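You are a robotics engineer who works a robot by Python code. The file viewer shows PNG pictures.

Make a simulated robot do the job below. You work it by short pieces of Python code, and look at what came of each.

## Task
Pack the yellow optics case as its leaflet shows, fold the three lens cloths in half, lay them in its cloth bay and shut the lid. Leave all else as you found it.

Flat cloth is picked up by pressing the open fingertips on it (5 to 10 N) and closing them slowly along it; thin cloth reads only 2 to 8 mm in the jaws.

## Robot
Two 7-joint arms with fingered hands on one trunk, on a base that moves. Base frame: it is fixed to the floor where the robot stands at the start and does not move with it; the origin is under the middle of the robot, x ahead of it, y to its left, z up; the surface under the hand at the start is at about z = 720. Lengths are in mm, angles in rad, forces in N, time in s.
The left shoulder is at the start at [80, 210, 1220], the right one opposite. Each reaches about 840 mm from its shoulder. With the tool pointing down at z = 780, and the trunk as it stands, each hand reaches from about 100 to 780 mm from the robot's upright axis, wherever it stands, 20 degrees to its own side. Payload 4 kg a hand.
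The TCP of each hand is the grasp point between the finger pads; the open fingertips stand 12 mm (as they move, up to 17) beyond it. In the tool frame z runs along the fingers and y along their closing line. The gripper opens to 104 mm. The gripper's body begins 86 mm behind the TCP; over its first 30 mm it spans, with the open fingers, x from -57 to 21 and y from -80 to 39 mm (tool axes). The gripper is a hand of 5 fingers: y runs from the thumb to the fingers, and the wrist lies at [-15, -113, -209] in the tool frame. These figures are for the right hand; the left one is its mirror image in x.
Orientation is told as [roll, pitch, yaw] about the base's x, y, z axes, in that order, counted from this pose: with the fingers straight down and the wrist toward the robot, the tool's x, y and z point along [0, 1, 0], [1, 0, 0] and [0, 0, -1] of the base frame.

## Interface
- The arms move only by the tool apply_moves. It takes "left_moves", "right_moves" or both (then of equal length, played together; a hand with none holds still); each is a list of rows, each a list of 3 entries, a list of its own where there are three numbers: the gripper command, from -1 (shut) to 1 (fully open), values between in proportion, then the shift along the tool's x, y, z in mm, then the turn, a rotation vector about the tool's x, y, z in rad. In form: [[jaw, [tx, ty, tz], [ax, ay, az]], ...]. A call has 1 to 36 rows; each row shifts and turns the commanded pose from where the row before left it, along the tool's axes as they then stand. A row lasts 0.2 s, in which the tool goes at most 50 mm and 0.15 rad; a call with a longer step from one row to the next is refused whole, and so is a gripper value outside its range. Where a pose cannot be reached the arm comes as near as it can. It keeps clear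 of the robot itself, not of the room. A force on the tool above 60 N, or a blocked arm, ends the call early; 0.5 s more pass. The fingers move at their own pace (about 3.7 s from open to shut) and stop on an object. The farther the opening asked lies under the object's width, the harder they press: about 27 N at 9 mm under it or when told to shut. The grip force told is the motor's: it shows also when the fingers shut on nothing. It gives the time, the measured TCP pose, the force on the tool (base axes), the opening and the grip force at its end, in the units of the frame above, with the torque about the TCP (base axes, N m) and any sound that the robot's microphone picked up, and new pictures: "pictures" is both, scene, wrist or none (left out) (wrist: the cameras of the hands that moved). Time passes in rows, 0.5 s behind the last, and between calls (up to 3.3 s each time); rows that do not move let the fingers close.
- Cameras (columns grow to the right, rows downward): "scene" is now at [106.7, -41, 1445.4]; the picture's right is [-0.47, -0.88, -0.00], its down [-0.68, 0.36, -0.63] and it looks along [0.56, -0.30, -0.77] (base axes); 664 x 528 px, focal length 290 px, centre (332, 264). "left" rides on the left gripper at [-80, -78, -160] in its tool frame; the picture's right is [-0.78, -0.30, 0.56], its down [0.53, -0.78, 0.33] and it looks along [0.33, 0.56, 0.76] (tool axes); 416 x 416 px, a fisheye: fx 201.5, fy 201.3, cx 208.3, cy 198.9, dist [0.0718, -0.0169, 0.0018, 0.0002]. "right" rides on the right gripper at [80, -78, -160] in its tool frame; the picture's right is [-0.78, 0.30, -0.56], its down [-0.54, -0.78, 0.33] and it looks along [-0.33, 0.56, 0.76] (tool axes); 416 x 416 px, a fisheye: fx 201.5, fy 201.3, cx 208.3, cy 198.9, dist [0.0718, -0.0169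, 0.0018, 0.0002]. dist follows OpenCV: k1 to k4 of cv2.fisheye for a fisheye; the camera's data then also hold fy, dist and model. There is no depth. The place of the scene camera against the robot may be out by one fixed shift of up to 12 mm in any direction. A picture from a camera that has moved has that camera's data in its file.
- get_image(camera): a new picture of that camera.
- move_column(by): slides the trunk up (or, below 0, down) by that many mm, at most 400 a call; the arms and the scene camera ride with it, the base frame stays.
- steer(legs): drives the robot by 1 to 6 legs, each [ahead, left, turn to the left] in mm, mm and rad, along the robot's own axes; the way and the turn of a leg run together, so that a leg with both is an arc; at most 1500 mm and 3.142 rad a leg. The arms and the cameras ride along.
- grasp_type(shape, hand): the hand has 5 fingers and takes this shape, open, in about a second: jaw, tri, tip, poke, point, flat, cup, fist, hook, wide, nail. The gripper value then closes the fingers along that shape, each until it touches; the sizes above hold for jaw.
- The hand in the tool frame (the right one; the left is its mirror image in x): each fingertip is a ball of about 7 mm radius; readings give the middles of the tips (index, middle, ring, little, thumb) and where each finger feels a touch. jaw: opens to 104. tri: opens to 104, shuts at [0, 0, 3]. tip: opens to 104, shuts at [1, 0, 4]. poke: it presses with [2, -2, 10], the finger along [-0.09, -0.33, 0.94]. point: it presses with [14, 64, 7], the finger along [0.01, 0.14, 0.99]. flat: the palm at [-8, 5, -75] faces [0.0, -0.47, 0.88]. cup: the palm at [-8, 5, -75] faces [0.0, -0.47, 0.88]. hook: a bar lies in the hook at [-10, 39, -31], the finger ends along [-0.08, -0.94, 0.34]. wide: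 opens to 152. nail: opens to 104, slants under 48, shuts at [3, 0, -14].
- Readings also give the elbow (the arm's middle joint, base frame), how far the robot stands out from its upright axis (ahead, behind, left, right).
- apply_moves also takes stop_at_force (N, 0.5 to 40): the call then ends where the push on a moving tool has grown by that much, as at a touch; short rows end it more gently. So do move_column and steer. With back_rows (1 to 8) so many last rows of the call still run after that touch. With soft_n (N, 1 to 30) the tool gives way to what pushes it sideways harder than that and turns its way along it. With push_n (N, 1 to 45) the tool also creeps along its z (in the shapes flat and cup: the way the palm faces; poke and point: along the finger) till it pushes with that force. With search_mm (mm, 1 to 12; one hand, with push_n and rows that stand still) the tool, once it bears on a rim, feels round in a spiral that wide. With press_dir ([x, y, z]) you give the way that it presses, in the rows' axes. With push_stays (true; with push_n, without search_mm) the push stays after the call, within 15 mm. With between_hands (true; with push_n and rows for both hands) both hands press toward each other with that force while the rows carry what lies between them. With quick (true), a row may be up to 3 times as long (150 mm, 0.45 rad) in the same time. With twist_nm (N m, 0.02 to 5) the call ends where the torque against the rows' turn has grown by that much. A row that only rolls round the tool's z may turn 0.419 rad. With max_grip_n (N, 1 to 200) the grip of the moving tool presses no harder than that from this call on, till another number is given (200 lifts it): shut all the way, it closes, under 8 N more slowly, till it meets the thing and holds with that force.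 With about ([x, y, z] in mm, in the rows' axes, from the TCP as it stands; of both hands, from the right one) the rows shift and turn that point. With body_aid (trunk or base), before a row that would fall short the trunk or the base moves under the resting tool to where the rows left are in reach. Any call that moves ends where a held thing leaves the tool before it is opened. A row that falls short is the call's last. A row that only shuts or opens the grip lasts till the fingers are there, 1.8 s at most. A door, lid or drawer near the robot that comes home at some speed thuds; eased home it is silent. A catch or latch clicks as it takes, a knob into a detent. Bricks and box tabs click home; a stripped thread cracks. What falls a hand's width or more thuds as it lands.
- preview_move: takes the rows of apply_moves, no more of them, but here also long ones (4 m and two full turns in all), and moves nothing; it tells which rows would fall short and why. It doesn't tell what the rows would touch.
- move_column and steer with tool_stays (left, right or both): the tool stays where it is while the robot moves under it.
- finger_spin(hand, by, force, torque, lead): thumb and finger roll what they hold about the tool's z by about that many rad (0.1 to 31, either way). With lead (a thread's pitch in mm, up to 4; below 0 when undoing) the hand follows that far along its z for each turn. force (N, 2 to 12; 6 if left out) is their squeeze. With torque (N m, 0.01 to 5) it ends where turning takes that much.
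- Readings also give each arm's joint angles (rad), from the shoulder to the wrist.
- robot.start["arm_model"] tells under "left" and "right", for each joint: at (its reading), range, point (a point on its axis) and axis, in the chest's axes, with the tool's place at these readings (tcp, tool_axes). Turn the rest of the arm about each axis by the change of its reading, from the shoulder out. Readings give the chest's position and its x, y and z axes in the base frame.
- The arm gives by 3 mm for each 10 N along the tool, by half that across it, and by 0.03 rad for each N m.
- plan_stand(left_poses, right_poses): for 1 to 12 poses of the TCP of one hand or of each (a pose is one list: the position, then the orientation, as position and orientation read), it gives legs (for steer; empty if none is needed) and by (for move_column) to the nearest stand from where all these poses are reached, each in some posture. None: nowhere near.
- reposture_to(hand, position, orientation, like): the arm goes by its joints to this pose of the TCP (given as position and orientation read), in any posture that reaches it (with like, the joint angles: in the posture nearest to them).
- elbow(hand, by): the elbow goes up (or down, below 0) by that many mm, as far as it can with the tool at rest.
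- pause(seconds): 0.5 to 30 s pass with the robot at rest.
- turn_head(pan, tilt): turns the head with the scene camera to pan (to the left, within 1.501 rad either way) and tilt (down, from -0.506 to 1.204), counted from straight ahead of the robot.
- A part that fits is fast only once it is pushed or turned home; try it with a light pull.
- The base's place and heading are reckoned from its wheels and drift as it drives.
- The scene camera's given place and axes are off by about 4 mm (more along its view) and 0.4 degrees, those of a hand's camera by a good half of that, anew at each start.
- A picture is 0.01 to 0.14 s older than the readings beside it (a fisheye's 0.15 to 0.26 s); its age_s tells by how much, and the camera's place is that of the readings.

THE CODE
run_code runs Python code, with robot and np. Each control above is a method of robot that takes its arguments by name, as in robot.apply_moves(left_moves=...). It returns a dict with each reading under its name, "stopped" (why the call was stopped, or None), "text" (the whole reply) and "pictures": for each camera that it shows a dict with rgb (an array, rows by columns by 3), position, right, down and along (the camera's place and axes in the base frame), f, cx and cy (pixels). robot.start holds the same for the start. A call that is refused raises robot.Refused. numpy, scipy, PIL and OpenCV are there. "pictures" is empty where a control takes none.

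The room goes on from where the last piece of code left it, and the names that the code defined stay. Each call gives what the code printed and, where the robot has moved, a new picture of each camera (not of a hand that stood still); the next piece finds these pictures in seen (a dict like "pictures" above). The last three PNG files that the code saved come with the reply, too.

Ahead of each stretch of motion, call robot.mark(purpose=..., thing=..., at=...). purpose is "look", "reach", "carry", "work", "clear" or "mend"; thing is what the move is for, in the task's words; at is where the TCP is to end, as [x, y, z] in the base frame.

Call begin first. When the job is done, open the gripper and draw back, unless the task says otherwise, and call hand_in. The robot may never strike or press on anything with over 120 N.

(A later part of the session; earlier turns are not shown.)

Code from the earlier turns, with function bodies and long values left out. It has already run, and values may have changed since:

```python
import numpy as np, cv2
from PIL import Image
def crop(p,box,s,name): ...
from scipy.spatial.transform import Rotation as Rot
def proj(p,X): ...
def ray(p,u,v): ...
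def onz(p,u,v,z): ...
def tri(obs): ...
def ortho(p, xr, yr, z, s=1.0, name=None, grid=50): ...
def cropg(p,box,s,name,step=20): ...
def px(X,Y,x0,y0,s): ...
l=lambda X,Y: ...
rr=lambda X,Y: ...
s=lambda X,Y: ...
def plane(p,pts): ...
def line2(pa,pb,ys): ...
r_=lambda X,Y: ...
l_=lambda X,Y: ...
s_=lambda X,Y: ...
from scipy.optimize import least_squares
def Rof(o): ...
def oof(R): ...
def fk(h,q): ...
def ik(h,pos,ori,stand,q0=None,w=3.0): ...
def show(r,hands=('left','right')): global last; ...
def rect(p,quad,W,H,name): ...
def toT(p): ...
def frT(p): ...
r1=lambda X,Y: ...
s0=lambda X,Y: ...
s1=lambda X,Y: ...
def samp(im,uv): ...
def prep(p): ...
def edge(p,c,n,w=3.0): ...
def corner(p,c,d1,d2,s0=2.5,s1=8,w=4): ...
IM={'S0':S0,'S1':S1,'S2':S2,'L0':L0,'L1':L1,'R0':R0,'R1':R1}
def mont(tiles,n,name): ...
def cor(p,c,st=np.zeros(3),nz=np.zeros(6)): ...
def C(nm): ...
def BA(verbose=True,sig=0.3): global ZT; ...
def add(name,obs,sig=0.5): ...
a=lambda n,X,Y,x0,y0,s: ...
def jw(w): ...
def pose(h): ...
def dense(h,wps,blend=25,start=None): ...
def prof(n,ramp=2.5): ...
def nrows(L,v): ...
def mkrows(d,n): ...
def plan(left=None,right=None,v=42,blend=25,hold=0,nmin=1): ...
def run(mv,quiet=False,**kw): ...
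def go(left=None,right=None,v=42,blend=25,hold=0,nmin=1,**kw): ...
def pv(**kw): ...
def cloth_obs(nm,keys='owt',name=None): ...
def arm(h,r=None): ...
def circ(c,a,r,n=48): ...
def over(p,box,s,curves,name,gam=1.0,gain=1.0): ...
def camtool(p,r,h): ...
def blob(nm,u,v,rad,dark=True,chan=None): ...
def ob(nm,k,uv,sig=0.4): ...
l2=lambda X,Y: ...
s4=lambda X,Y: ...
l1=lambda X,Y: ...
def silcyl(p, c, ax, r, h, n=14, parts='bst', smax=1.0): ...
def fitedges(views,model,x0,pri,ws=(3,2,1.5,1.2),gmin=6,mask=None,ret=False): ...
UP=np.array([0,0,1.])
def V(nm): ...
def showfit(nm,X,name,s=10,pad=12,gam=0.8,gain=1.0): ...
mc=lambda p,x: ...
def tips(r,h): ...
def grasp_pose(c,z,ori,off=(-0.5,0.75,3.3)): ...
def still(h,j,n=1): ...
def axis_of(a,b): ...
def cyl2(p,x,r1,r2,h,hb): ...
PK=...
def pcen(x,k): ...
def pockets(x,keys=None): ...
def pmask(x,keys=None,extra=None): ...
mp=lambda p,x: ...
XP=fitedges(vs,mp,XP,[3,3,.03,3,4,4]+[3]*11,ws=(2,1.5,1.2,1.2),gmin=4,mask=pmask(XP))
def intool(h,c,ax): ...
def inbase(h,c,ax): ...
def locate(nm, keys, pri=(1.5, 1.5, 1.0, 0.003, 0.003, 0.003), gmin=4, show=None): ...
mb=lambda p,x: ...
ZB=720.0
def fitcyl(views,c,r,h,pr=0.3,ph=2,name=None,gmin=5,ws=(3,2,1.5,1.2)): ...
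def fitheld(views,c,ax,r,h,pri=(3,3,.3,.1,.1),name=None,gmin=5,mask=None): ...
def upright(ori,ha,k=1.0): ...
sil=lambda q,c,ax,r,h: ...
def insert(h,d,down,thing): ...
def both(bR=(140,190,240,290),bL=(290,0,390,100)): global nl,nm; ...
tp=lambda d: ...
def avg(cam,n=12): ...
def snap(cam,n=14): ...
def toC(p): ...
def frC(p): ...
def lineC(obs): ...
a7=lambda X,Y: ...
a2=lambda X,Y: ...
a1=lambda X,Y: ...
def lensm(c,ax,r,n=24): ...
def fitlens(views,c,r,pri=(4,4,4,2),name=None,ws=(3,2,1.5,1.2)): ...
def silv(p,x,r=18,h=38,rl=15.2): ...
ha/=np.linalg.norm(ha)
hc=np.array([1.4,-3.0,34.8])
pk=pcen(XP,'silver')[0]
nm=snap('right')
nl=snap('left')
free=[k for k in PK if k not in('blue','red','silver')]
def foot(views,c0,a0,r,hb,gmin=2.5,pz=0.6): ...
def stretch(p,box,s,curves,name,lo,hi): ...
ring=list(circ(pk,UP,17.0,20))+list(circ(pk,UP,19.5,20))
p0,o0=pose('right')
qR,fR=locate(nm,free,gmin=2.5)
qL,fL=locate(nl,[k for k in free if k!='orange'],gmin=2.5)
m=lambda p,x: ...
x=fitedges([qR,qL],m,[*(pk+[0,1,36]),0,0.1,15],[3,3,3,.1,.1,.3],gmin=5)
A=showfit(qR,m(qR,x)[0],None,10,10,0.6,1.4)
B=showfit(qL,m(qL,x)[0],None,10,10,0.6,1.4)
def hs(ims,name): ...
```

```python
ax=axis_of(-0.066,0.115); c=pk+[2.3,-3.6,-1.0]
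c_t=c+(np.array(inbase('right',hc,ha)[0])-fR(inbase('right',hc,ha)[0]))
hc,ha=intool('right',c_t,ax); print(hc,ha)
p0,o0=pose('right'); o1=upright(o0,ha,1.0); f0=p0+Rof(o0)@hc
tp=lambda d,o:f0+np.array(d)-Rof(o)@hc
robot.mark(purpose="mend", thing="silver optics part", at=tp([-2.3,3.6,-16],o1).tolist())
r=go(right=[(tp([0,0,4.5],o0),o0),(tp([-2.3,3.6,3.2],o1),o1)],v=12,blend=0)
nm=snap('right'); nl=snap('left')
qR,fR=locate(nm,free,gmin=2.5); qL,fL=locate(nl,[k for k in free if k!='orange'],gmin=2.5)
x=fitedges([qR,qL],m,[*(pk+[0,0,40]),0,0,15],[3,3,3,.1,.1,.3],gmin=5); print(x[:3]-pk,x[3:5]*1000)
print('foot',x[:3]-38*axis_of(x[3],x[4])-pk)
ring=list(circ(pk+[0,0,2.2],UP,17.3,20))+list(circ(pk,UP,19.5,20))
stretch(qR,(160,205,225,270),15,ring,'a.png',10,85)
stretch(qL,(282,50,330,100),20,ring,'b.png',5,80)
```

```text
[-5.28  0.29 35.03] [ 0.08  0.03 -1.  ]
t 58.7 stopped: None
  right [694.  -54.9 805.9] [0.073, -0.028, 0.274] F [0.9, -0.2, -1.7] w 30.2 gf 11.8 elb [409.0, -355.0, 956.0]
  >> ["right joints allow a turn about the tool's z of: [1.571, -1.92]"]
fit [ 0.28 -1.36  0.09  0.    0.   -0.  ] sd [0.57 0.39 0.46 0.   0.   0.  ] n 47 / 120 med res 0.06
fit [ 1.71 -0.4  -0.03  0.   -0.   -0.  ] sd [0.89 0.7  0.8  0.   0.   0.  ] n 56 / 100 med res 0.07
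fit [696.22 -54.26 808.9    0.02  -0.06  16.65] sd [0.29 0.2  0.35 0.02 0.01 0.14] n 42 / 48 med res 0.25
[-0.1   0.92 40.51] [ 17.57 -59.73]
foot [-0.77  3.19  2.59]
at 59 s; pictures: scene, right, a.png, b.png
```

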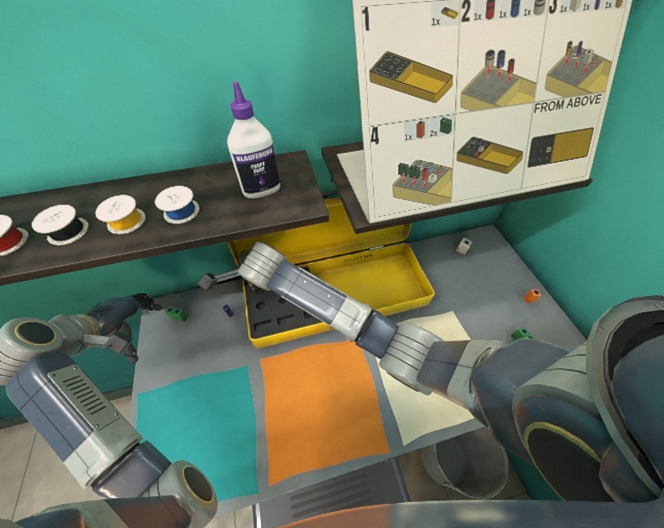

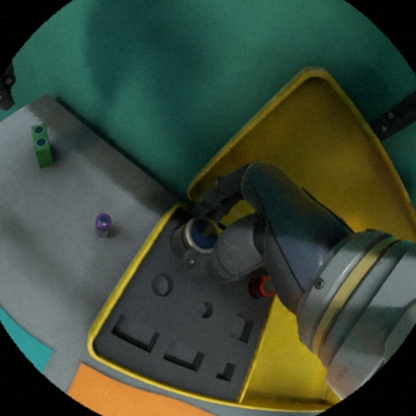

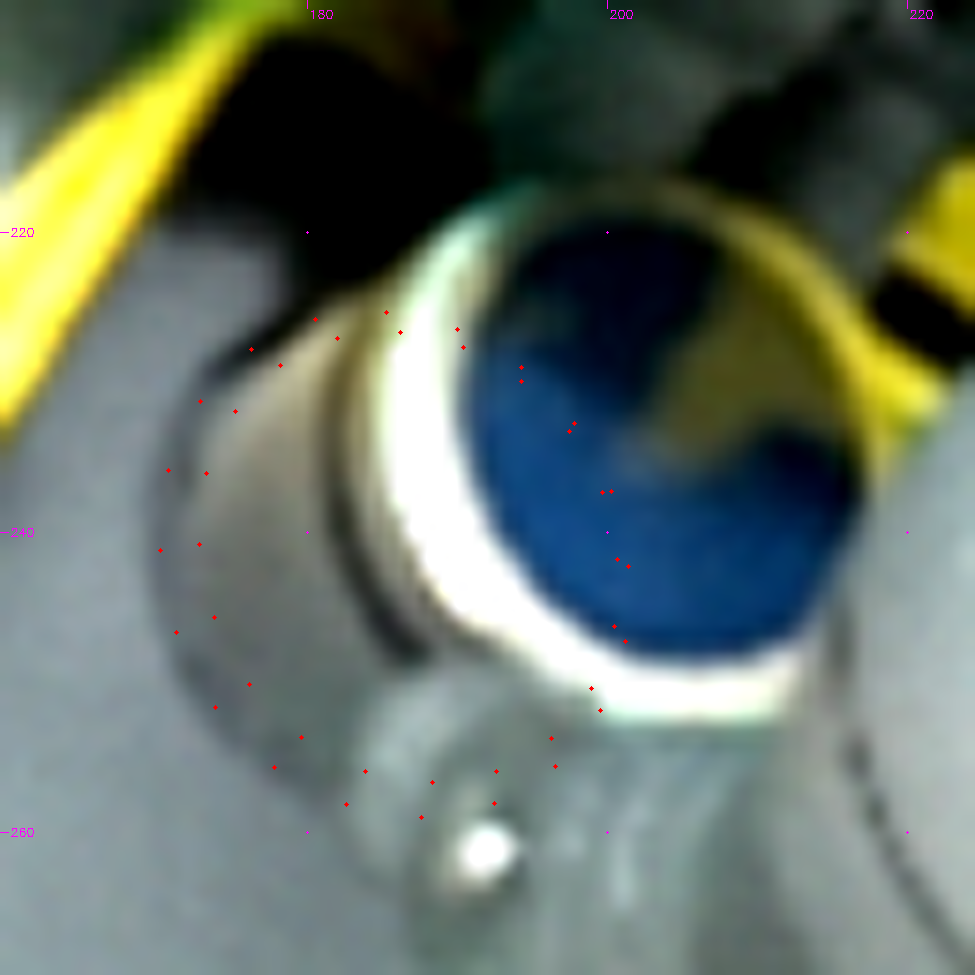

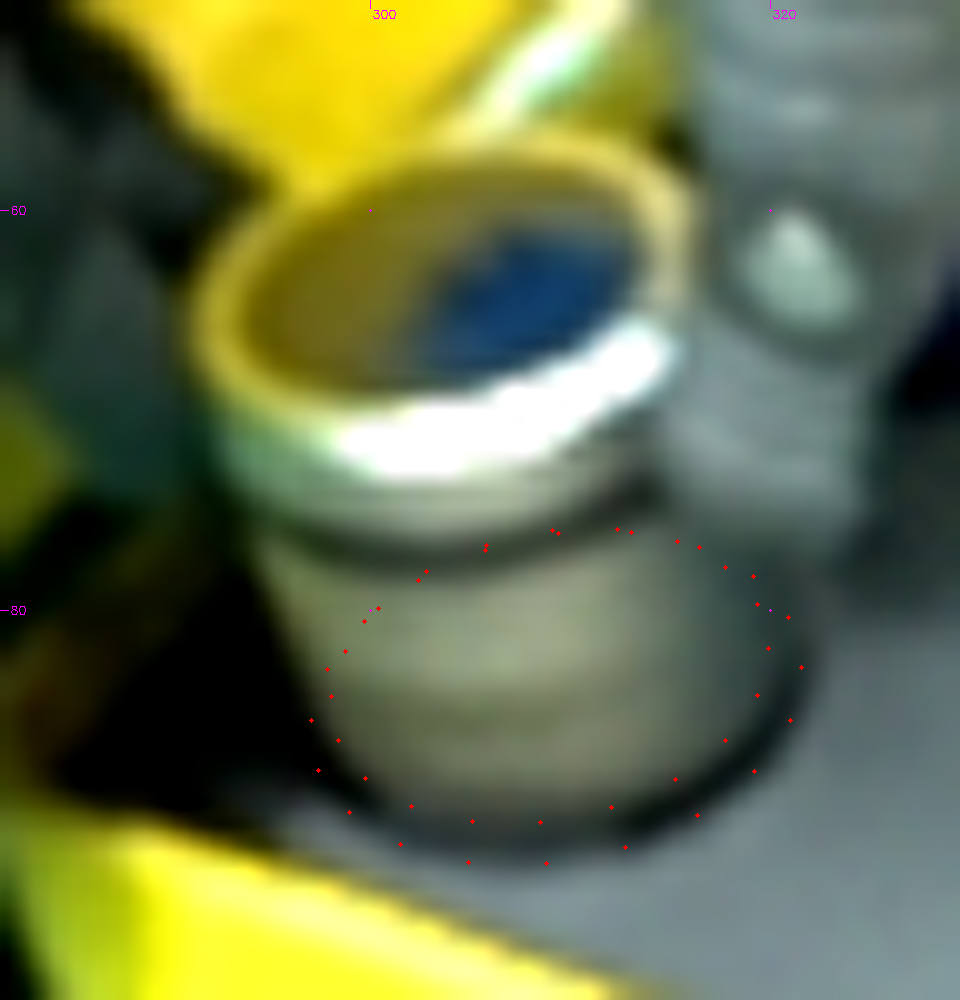

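```python
p0,o0=pose('right')
robot.mark(purpose="carry", thing="silver optics part", at=(p0+[0,-0.4,-19]).tolist())
r=go(right=[(p0+[0,-0.4,-1],o0),(p0+[0,-0.4,-22],o0)],v=5,blend=0,stop_at_force=5)
print('went',pose('right')[0]-p0); both(bL=(270,20,370,120))
```

```text
t 60.9 stopped: stopped in row 7 (right hand): the force on the tool changed by as much as was asked; the commanded pose now lies on the row's line, as far along as the tool got
  right [693.6 -54.8 785.9] [0.073, -0.03, 0.274] F [0.2, 0.1, 0.2] w 30.1 gf 11.9 elb [405.0, -356.0, 954.0]
  >> ["right joints allow a turn about the tool's z of: [1.396, -1.92]", "stopped in row 7 (right hand): the force on the tool changed by as much as was asked; the commanded pose now lies on the row's line, as far along as the tool got"]
went [ -0.4   0.1 -20. ]
at 61 s; pictures: scene, right, a.png
```

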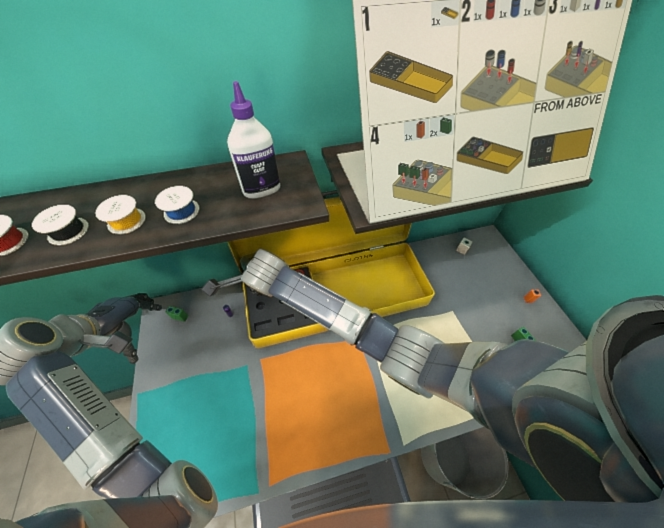

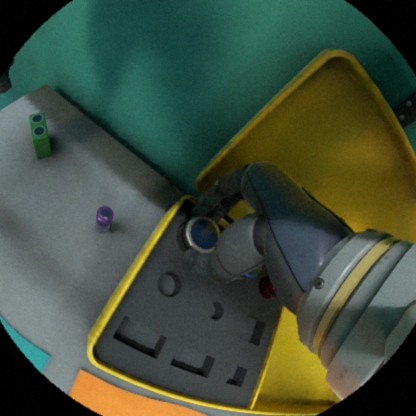

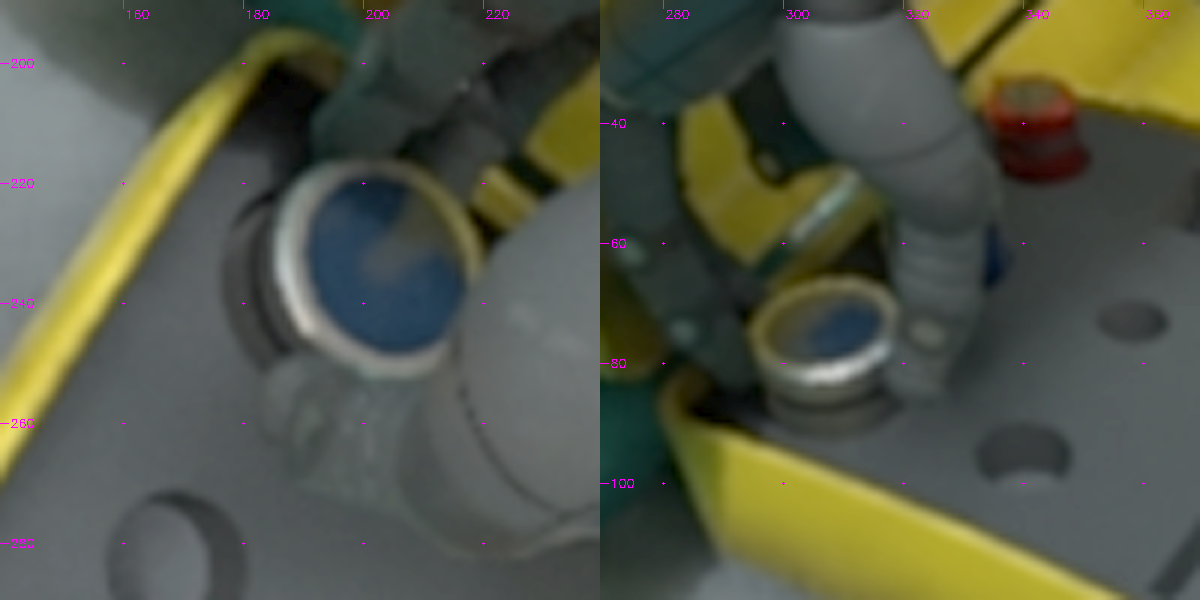

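```python
p0,o0=pose('right')
robot.mark(purpose="clear", thing="silver optics part", at=(p0+[0,0,26]).tolist())
r=run(still('right',jw(43),1))
print([k for k in IM])
def pock2(x,keys,cam):
    X,T,N,K=pockets(x,keys); return X,T,N
def allmask(p,uv):
    w=(uv[:,0]>3)&(uv[:,1]>3)&(uv[:,0]<p['rgb'].shape[1]-4)&(uv[:,1]<p['rgb'].shape[0]-4)
    if p.get('model')=='fisheye': w&=np.hypot(uv[:,0]-208,uv[:,1]-199)<236
    return w*1.0
def xform(X,d,ctr): return (X-ctr)@Rot.from_rotvec(d[3:]).as_matrix().T+ctr+d[:3]
def joint(viewkeys,XP0,gfar=3,gnear=1.2,its=3,fixed=False,pri=(1.5,1.5,1.0,.003,.003,.003)):
    vs=[V(v) for v,_ in viewkeys]; n=len(XP0); x=np.r_[XP0,np.zeros(6*len(vs))]; x0=x.copy()
    pr=np.r_[np.array([1,1,.01,.4,1,1]+[1]*11)*(1e-4 if fixed else 1),np.tile(pri,len(vs))]
    for it,w in enumerate((2.6,1.8,1.5)[:its]):
        M=[]
        for j,p in enumerate(vs):
            X,T,N,_=pockets(x[:n],viewkeys[j][1]); d=x[n+6*j:n+6*j+6]; X=xform(X,d,p['position'])
            uv=proj(p,X); no=proj(p,X+0.3*N)-uv; t=proj(p,X+0.2*T)-uv; t/=np.linalg.norm(t,axis=1)[:,None]; nn=np.c_[-t[:,1],t[:,0]]; nn*=np.sign((nn*no).sum(1))[:,None]
            dd=X-p['position']; dd/=np.linalg.norm(dd,axis=1)[:,None]; far=(dd*N).sum(1)
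            e=np.array([edge(p,u,n_,w) for u,n_ in zip(uv,nn)])
            ok=np.where(far>0.15,e[:,1]>gfar,(far<-0.05)&(e[:,1]>gnear)&(it>0))&(np.abs(e[:,0])<w-0.3)
            M.append((uv+e[:,:1]*nn,nn,ok*np.clip(e[:,1]/5,0,1)*allmask(p,uv),far))
        def f(x): return np.concatenate([((proj(p,xform(pockets(x[:n],viewkeys[j][1])[0],x[n+6*j:n+6*j+6],p['position']))-M[j][0])*M[j][1]).sum(1)*M[j][2]/0.25 for j,p in enumerate(vs)]+[(x-x0)/pr])
        if fixed:
            x[n:]=least_squares(lambda y:f(np.r_[x[:n],y]),x[n:],loss='cauchy',f_scale=2).x
        else: x=least_squares(f,x,loss='cauchy',f_scale=2,x_scale=pr,max_nfev=15).x
    rs=f(x); a=0
    for j,m in enumerate(M):
        r_=rs[a:a+len(m[2])]*0.25/np.maximum(m[2],1e-6); a+=len(m[2]); fa=(m[2]>0)&(m[3]>0); ne=(m[2]>0)&(m[3]<0)
        print(viewkeys[j][0],x[n+6*j:n+6*j+3],(x[n+6*j+3:n+6*j+6]*1000).round(1),'far n',fa.sum(),'%.2f'%np.median(r_[fa]),'near n',ne.sum(),'%.2f'%(np.median(r_[ne]) if ne.any() else 0))
    return x[:n],x[n:].reshape(-1,6)
six=[k for k in PK if k not in('blue','red','silver')]
rs_=[k for k in IM if k[0]=='R']
XP2,D=joint([('R6',six+['silver']),('R7',six+['silver']),('R11',six+['silver']),('R13',six+['silver']),(rs_[-1],six),(rs_[-2],six),(rs_[-5],six),('L2',[k for k in PK if k!='orange']),('S4',list(PK))],XP)
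print(XP,XP2,XP2[2],sep='\n')
```

```text
t 62.4 stopped: None
  right [693.3 -55.  786.1] [0.073, -0.03, 0.274] F [-1.0, -0.8, 0.5] w 42.7 gf 0.0 elb [405.0, -356.0, 954.0]
  >> ["right joints allow a turn about the tool's z of: [1.396, -1.92]"]
['S0', 'S1', 'S2', 'L0', 'L1', 'R0', 'R1', 'S3', 'R2', 'S4', 'R3', 'L2', 'R4', 'R5', 'R6', 'L3', 'R7', 'L4', 'R8', 'S5', 'L5', 'R9', 'R10', 'R11', 'L6', 'R12', 'L7', 'R13', 'L8', 'R14', 'L9', 'R15', 'R16', 'R17', 'L10', 'R18', 'L11', 'R19', 'L12', 'R20', 'L13', 'R21', 'L14']
R6 [ 0.12 -0.21 -0.38] [-1.1  1.9 -0.1] far n 48 -0.03 near n 43 -0.08
R7 [ 0.68  0.1  -0.42] [-1.7  4.  -0.7] far n 48 -0.04 near n 42 -0.04
R11 [-0.12 -0.97 -0.37] [-1.2 -1.5 -1.5] far n 44 0.01 near n 42 0.02
R13 [-0.54 -0.81  0.49] [2.1 0.5 0.8] far n 45 0.02 near n 43 0.04
R21 [ 0.07 -0.07 -0.25] [-0.6  2.7  0.7] far n 40 -0.05 near n 39 -0.06
R20 [ 0.22  0.08 -0.  ] [-1.1  1.8  0.5] far n 41 -0.00 near n 39 -0.02
R17 [-0.3  -0.77  0.46] [-0.3  4.1  1.3] far n 43 -0.01 near n 41 0.04
L2 [-0.68  1.79  0.11] [-1.5 -3.4 -1. ] far n 65 0.04 near n 70 0.08
S4 [-0.05  0.27  0.02] [ 0.4 -0.3  0.2] far n 56 0.07 near n 67 0.11
[ 649.49 -118.53    0.14  768.39   55.04   56.36   19.52   16.59   13.59   11.25    8.64   14.75   14.88   10.39   20.81   10.13   10.34]
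[ 649.23 -118.92    0.14  768.33   54.89   56.22   20.05   16.7    13.7    11.62    9.21   15.2    15.06   10.49   21.21   10.58   10.84]
0.1360473986210708
at 62 s; pictures: scene, right
```

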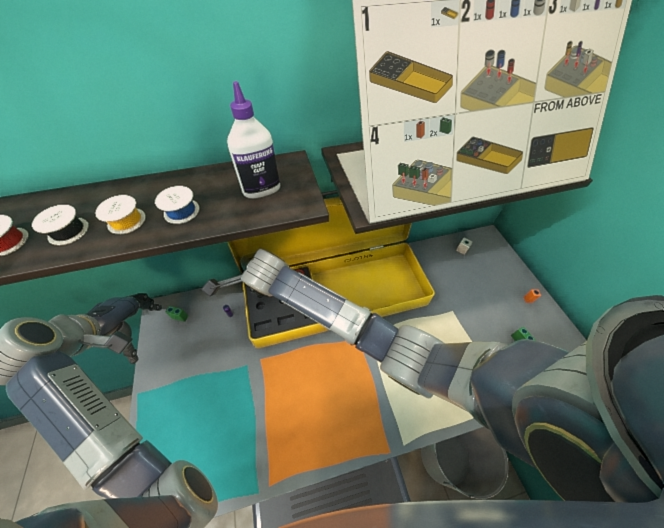

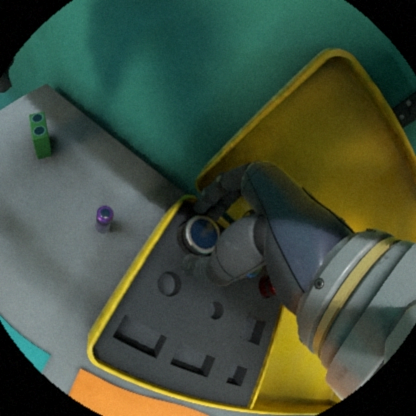

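```python
XP=XP2
def locate(nm,keys):
    _,D=joint([(nm,keys)],XP,fixed=True); d=D[0]; p0=V(nm); ctr=p0['position']
    R=Rot.from_rotvec(d[3:]).as_matrix(); q=dict(p0); q['position']=ctr-R.T@d[:3]
    for k in ('right','down','along'): q[k]=R.T@p0[k]
    return q,(lambda X:R.T@(np.asarray(X)-ctr-d[:3])+ctr)
def boxR(yaw,a=0,b=0):
    z=axis_of(a,b); x=np.array([np.cos(yaw),np.sin(yaw),0]); x=x-(x@z)*z; x/=np.linalg.norm(x); return np.array([x,np.cross(z,x),z]).T
def box(p,c,R,hu,hv,h,n=5,vis=None,only=None):
    # c: centre of the foot; returns samples on edges that border a face seen from p
    H=np.array([hu,hv,h/2]); m=np.asarray(c)+R[:,2]*h/2; P_=[];T_=[];S=[]
    d=R.T@(p['position']-m) if vis is None else vis
    for ax in range(3):
        i,j=[k for k in range(3) if k!=ax]
        for si in (-1,1):
            for sj in (-1,1):
                v1=si*d[i]>H[i]; v2=sj*d[j]>H[j]
                if not(v1 or v2): continue
                for s in np.linspace(-0.7,0.7,n):
                    q=np.zeros(3); q[ax]=s*H[ax]; q[i]=si*H[i]; q[j]=sj*H[j]
                    if only is not None and not only(q/H,v1 and v2): continue
                    P_.append(m+R@q); T_.append(R[:,ax])
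    return np.array(P_),np.array(T_)
def fitbox(views,x0,pri=(4,4,.15,1.5,1.5,3),name=None,ws=(3,2,1.5,1.2),s=10):
    vs=[V(v) if isinstance(v,str) else v for v in views]; x=np.array(x0,float)
    for rep in range(2):
        vis={id(p):boxR(x[2]).T@(p['position']-[x[0],x[1],ZB+x[5]/2]) for p in vs}
        m=lambda p,x:box(p,[x[0],x[1],ZB],boxR(x[2]),x[3],x[4],x[5],vis=vis[id(p)])
        x=fitedges(vs,m,x,pri,gmin=4,ws=ws if rep==0 else (1.5,1.2))
    print('  yaw %.3f'%x[2])
    if name: hs([showfit(p,m(p,x)[0],None,s,6) for p in vs],name)
    return x
A=V('R14'); print([onz(A,*u,757) for u in [(107.5,121),(122,118),(133,132),(117,136)]])
xw=fitbox(['R14','R15','R4','S5'],[787,-677,-0.25,13.5,13.5,36],name='a.png',s=8)
B=V('R14'); print([onz(B,*u,766) for u in [(184,297),(197,300),(197,317),(184,317)]])
xo=fitbox(['R14','R15','R8','S5'],[591,-793,-0.1,9,9,46],name='b.png',s=8)
xg=fitbox(['R8','R9','R4','S5'],[485,-703,0.38,19.5,9,42],name='c.png',s=6)
```

```text
[array([ 784.51, -659.23,  757.  ]), array([ 799.72, -674.3 ,  757.  ]), array([ 784.87, -693.92,  757.  ]), array([ 768.13, -677.05,  757.  ])]
fit [ 783.23 -676.99   -0.76   13.31   14.71   37.32] sd [0.16 0.09 0.01 0.11 0.09 0.19] n 136 / 170 med res 0.21
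fit [ 783.12 -676.8    -0.76   13.21   14.45   37.53] sd [0.18 0.1  0.01 0.11 0.1  0.2 ] n 137 / 170 med res 0.23
  yaw -0.762
[array([ 602.79, -778.29,  766.  ]), array([ 600.24, -794.24,  766.  ]), array([ 582.45, -794.7 ,  766.  ]), array([ 582.71, -779.09,  766.  ])]
fit [ 592.09 -789.2    -0.13    9.07    8.35   45.85] sd [0.07 0.1  0.01 0.06 0.09 0.19] n 135 / 160 med res 0.30
fit [ 592.1  -789.23   -0.13    9.05    8.34   45.85] sd [0.06 0.1  0.01 0.06 0.09 0.19] n 156 / 180 med res 0.27
  yaw -0.135
fit [ 484.8  -705.96    0.33   19.68    8.3    38.19] sd [0.06 0.07 0.   0.05 0.07 0.13] n 138 / 170 med res 0.29
fit [ 484.74 -705.9     0.34   19.73    8.1    38.23] sd [0.06 0.07 0.   0.05 0.07 0.13] n 143 / 180 med res 0.30
  yaw 0.340
at 62 s; pictures: a.png, b.png, c.png
```

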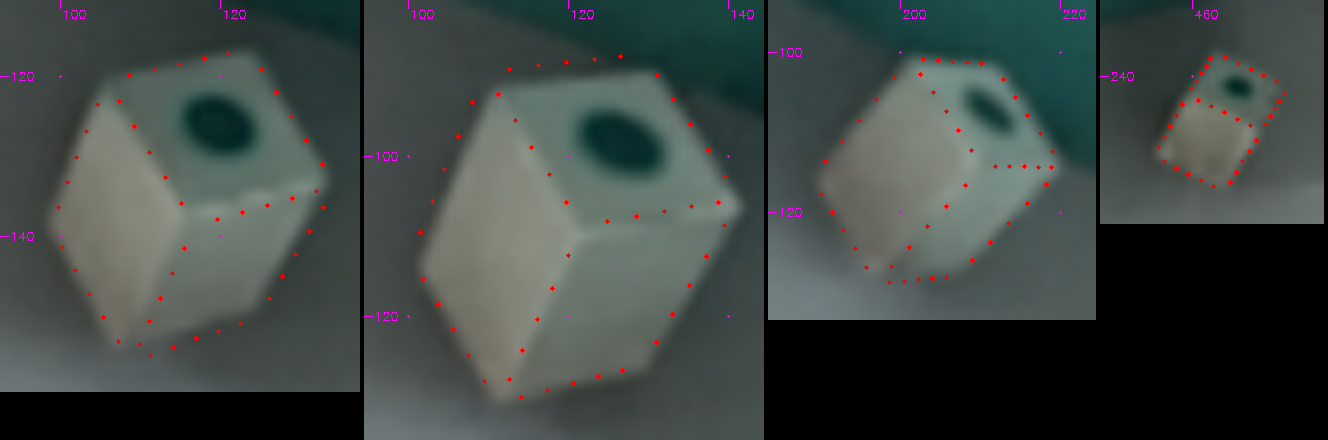

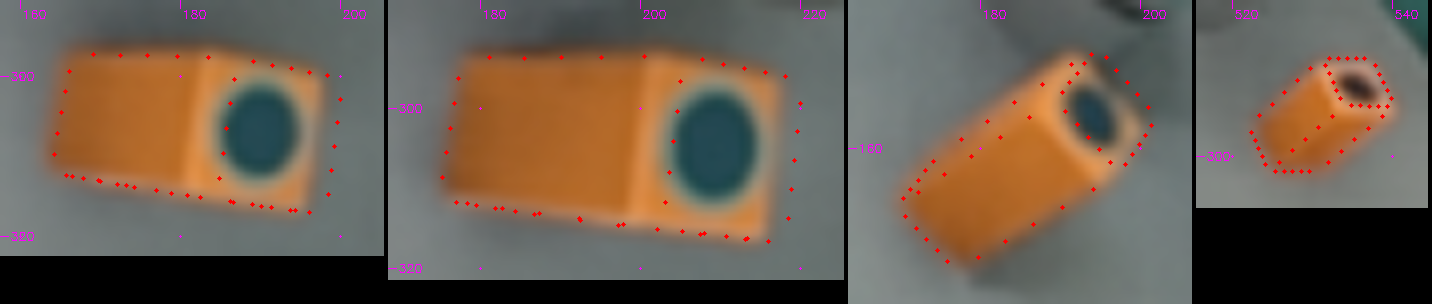

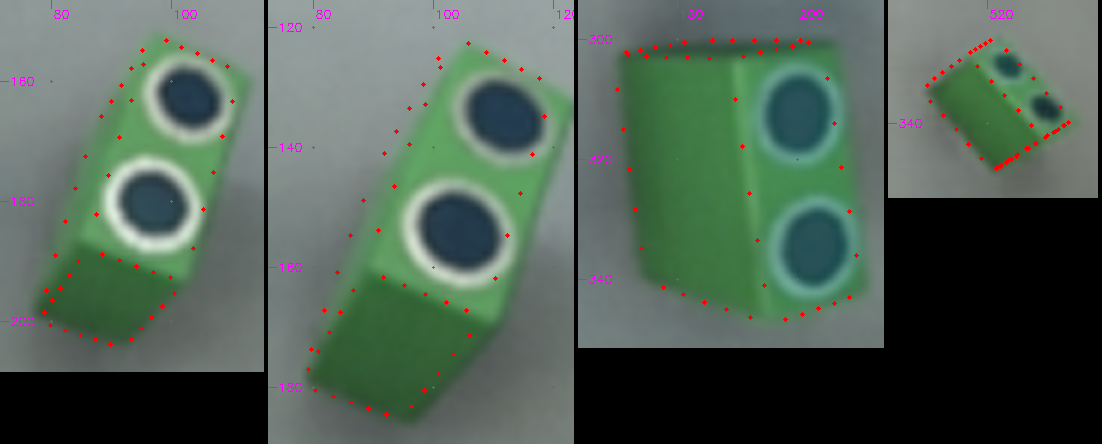

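```python
OFFB=(-0.2,-1.5,3.8)
ori=(0,-0.06,-0.76); g=grasp_pose(xw,749.5,ori,OFFB); print(g)
p0,o0=pose('right')
W=[(p0+[0,0,29],o0,jw(43)),((640,-110,820),(0.03,-0.06,0.2),jw(45)),((660,-560,815),(0,-0.07,-0.45),jw(46)),((725,-655,802),(0,-0.06,-0.7),jw(46)),(g+[-4,2,40],ori,jw(46))]
mv=plan(right=W,v=45,blend=22); print(len(mv['right_moves']),robot.preview_move(**mv)['text'])
robot.mark(purpose="reach", thing="white optics part", at=g.tolist())
r=run(mv); print(arm('right')[0][5])
nm=snap('right'); nl=snap('left')
xw=fitbox([nm],[*xw[:3],13.6,13.6,37],pri=(4,4,.1,.3,.3,1.5),name='a.png',s=14)
cropg(IM[nl],(270,10,400,130),6,'b.png')
```

```text
[ 784.18 -677.53  753.38]
19 every row is in reach
right fingertips at the last pose, as now bent (base frame): [[808.0, -688.0, 790.0], [797.0, -701.0, 790.0], [757.0, -686.0, 847.0], [747.0, -693.0, 853.0], [760.0, -655.0, 787.0]]
t 67.0 stopped: None
  right [ 782.2 -676.2  791.7] [0.004, -0.061, -0.757] F [-0.5, -0.8, -0.9] w 44.7 gf 0.1 elb [412.0, -462.0, 964.0]
  >> ["right joints allow a turn about the tool's z of: [1.222, -1.396]"]
[ 678.21 -600.57  994.6 ]
fit [ 784.39 -676.38   -0.79   13.14   13.51   38.35] sd [0.09 0.29 0.01 0.15 0.1  0.54] n 41 / 45 med res 0.10
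fit [ 784.39 -676.26   -0.79   13.08   13.48   38.57] sd [0.09 0.26 0.01 0.12 0.1  0.47] n 41 / 45 med res 0.11
  yaw -0.791
at 67 s; pictures: scene, right, a.png, b.png
```

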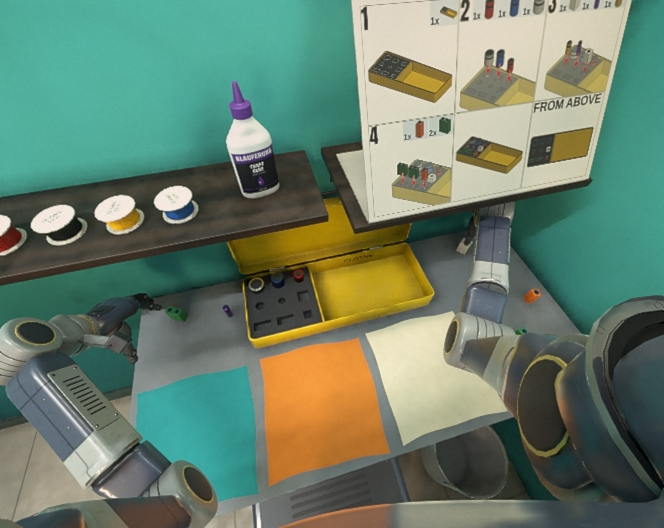

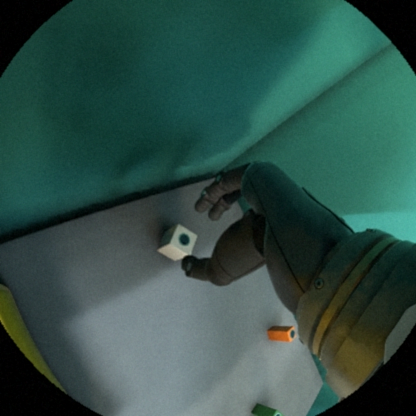

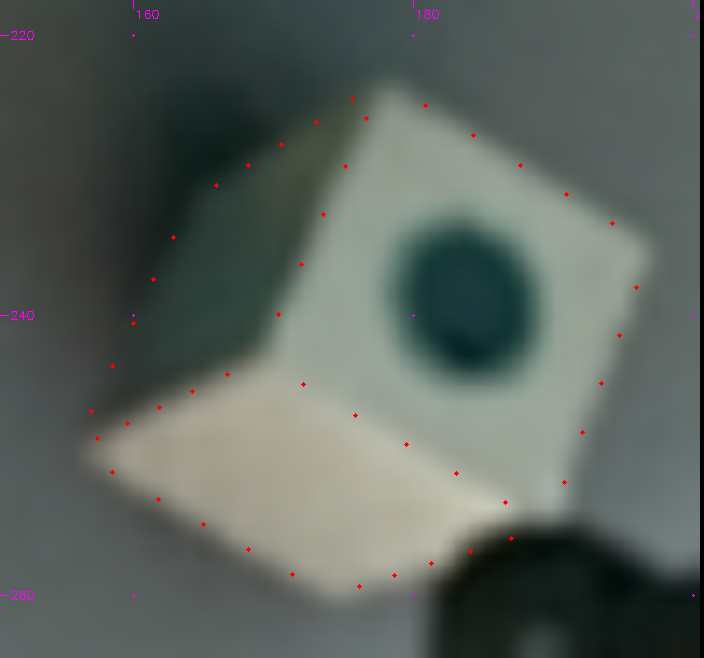

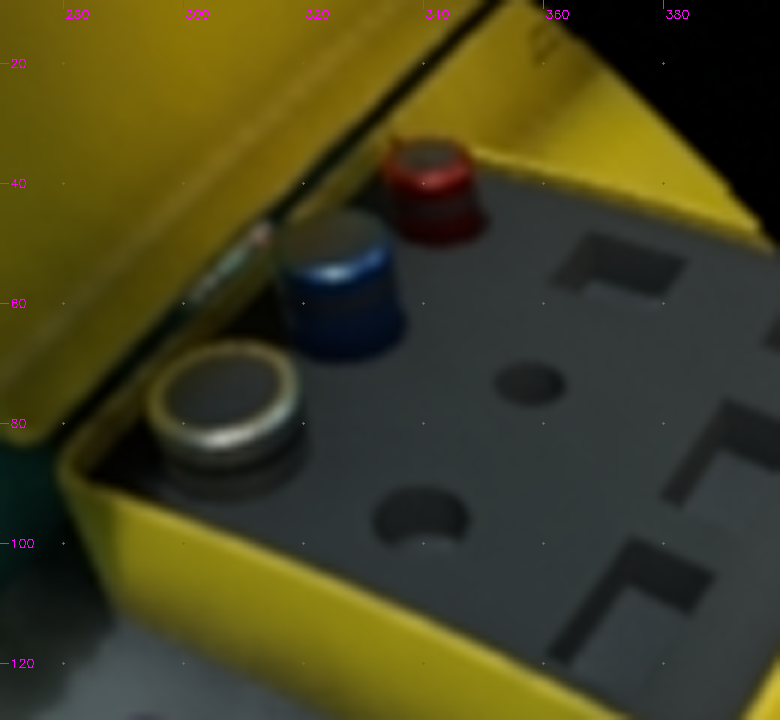

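```python
ori=(0,-0.06,-0.79); g=grasp_pose(xw,750,ori,OFFB); print(g)
robot.mark(purpose="reach", thing="white optics part", at=g.tolist())
r=go(right=[(g+[0,0,22],ori,jw(44)),(g,ori,jw(42))],v=16,blend=10)
nm=snap('right'); xw=fitbox([nm],xw,pri=(4,4,.1,.3,.3,1.0),name='a.png',s=12)
print('in tool',intool('right',[xw[0],xw[1],750],UP))
```

```text
[ 785.42 -677.02  753.88]
t 68.3 stopped: None
  right [ 785.1 -676.8  753.8] [0.002, -0.058, -0.792] F [-0.7, -0.8, 0.1] w 43.0 gf 0.0 elb [416.0, -462.0, 966.0]
  >> ["right joints allow a turn about the tool's z of: [0.873, -1.222]"]
fit [ 784.45 -676.6    -0.78   13.19   13.61   38.21] sd [0.08 0.33 0.01 0.14 0.1  0.48] n 40 / 45 med res 0.20
fit [ 784.45 -676.7    -0.78   13.22   13.64   38.06] sd [0.08 0.32 0.01 0.14 0.1  0.47] n 40 / 45 med res 0.21
  yaw -0.782
in tool (array([-0.4 , -0.75,  3.76]), array([ 0.  ,  0.06, -1.  ]))
at 68 s; pictures: scene, right, a.png
```

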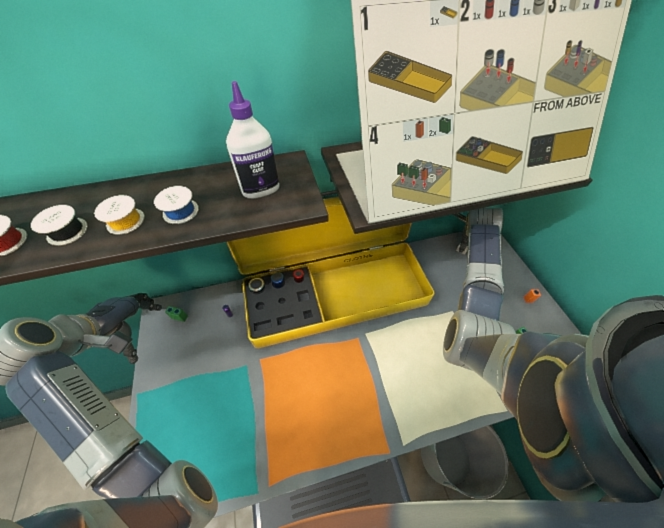

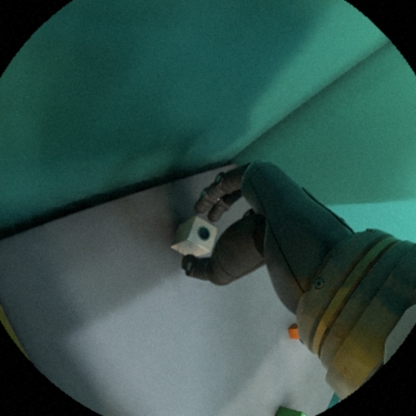

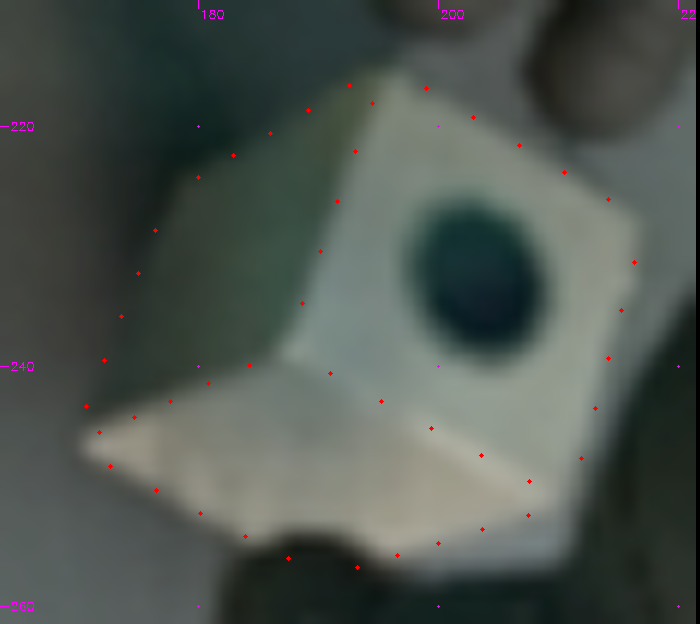

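```python
r=run({'right_moves':[[jw(39),[0,0.6,0],[0,0,0]]]+[[-1,[0,0,0],[0,0,0]]]*4},max_grip_n=14); print(r['right_fingertips'])
def fitheldbox(views,c,R,dims,pri=(2.5,2.5,.4,.06,.06,.06),name=None,gmin=4,only=None,s=12):
    vs=[V(v) if isinstance(v,str) else v for v in views]
    vis={id(p):R.T@(p['position']-(c+R[:,2]*dims[2]/2)) for p in vs}
    m=lambda p,x:box(p,np.array(x[:3]),Rot.from_rotvec(x[3:]).as_matrix()@R,*dims,vis=vis[id(p)],only=only)
    x=fitedges(vs,m,[*c,0,0,0],pri,gmin=gmin,ws=(2.5,1.5,1.2,1.2)); Rn=Rot.from_rotvec(x[3:]).as_matrix()@R
    print('  yaw %.3f'%np.arctan2(Rn[1,0],Rn[0,0]),'tilt mrad',(Rn[:2,2]*1000).round())
    if name: hs([showfit(p,m(p,x)[0],None,s,8,0.7,1.3) for p in vs],name)
    return x[:3],Rn
nm=snap('right'); DW=(13.3,13.5,38.1)
c,Rb=fitheldbox([nm],np.array([xw[0],xw[1],ZB]),boxR(xw[2]),DW,name='a.png')
hc,hR=intool('right',c,Rb); print(hc,hR)
```

```text
t 70.5 stopped: None
  right [ 785.1 -676.7  754. ] [0.002, -0.058, -0.791] F [-0.9, -1.0, 0.3] w 23.1 gf 14.0 elb [416.0, -462.0, 966.0]
  >> ["right joints allow a turn about the tool's z of: [0.873, -1.222]"]
[[7.8, 17.5, 4.2], [-9.2, 18.3, 3.8], [-25.0, -7.4, -62.3], [-35.8, -7.1, -67.8], [-0.8, -20.3, 3.4]]
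fit [ 783.97 -676.61  720.19   -0.01   -0.      0.04] sd [0.19 0.36 0.4  0.01 0.01 0.01] n 38 / 45 med res 0.19
  yaw -0.744 tilt mrad [-5.  8.]
[-0.81 -2.82 33.71] [[ 0.05  1.    0.  ]
 [ 1.   -0.05  0.05]
 [ 0.05  0.   -1.  ]]
at 71 s; pictures: scene, right, a.png
```

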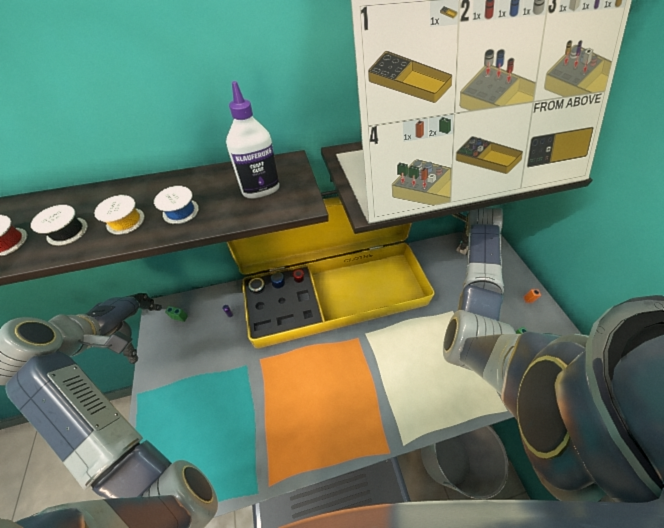

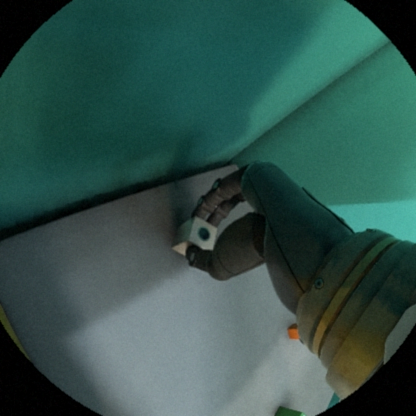

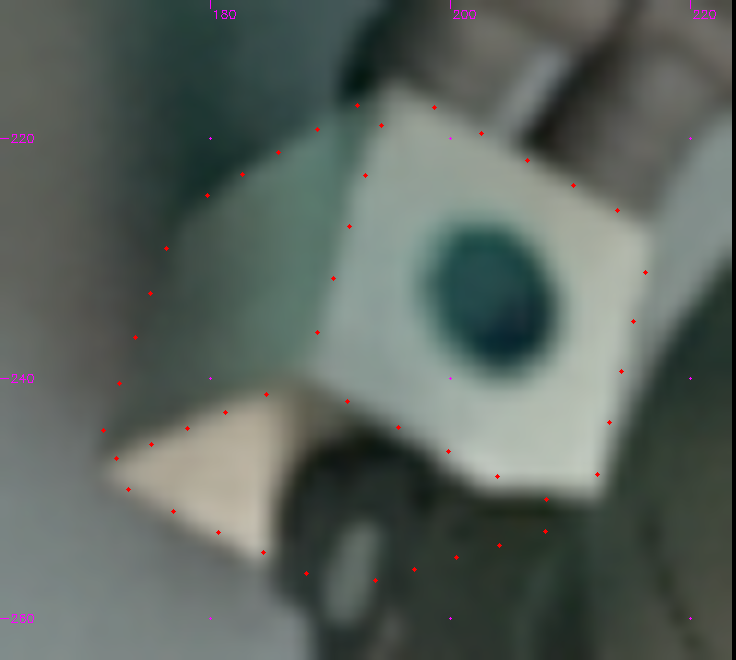

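```python
CY=XP[2]; CO=np.array([XP[0],XP[1],0]); CU=np.array([np.cos(CY),np.sin(CY),0]); CV=np.array([-np.sin(CY),np.cos(CY),0])
Rt=boxR(CY)@hR.T; ori2=oof(Rt); pk=pcen(XP,'white')[0]; BIAS=np.array([1.0,-0.3,0])
t=pk+[0,0,4.5]-Rt@hc+BIAS; print(t,ori2.round(3).tolist())
p0,o0=pose('right')
W=[(p0+[-6,0,45],o0),((690,-640,822),(0,-0.08,-0.6)),((640,-480,824),(0,-0.08,-0.25)),(t+[-8,-45,17],ori2),(t+[0,0,12],ori2),(t,ori2)]
mv=plan(right=W,v=45,blend=24); print(len(mv['right_moves']),robot.preview_move(**mv)['text'])
robot.mark(purpose="carry", thing="white optics part", at=(t-[0,0,22]).tolist())
r=run(mv)
nm=snap('right'); nl=snap('left')
free=['brass','purple','greenL','greenM','orange']
qR,fR=locate(nm,free); qL,fL=locate(nl,free[:-1])
c0,R0_=inbase('right',hc,hR); print('told',c0-pk); c0=fR(c0); print('predicted',c0-pk)
c,Rb=fitheldbox([qR,qL],c0,R0_,DW,pri=(2.5,2.5,1,.06,.06,.06),name='a.png'); print('fit',toC(c)-toC(pk))
def rectpts(c,R,hu,hv): return np.array([c+R@[a*hu,b*hv,0] for a,b in [(1,1),(1,-1),(-1,-1),(-1,1),(1,1)]])
def gapview(k,dims,dz,name='b.png',rad=24,lo=5,hi=110):
    pk=pcen(XP,k)[0]; ims=[]
    cur=list(pockets(XP,[k])[0])+[rectpts(pk+[0,0,dz],boxR(CY),*dims[:2]) if len(dims)>1 else circ(pk+[0,0,dz],UP,dims[0])]
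    for q in (qR,qL):
        u=proj(q,pk).astype(int); ims.append(stretch(q,(u[0]-rad,u[1]-rad,u[0]+rad,u[1]+rad),14,cur,None,lo,hi))
    hs(ims,name)
gapview('white',DW,c[2]-pk[2])
```

```text
[ 658.96 -174.16  806.64] [0.004, -0.049, 0.089]
17 every row is in reach
right fingertips at the last pose, as now bent (base frame): [[677.0, -164.0, 802.0], [679.0, -181.0, 802.0], [652.0, -199.0, 868.0], [653.0, -210.0, 872.0], [640.0, -175.0, 801.0]]
t 74.3 stopped: None
  right [ 659.6 -172.8  805.2] [0.002, -0.049, 0.089] F [0.1, -0.6, -0.2] w 22.7 gf 13.4 elb [323.0, -394.0, 924.0]
  >> ["right joints allow a turn about the tool's z of: [2.618, -3.665]"]
R25 [-0.75  0.4  -1.7 ] [ 1.7 -0.3  0.7] far n 48 -0.04 near n 38 -0.10
L16 [-0.01  0.83 -0.03] [-0.2 -5.4 -0.9] far n 38 0.05 near n 36 0.13
told [1.64 0.99 3.06]
predicted [2.29 0.2  4.86]
fit [ 659.24 -174.31  772.77   -0.04    0.     -0.05] sd [0.22 0.17 0.25 0.01 0.01 0.01] n 84 / 90 med res 0.22
  yaw 0.090 tilt mrad [ 2. 38.]
fit [ 2.41 -0.01  4.43]
at 74 s; pictures: scene, right, a.png, b.png
```

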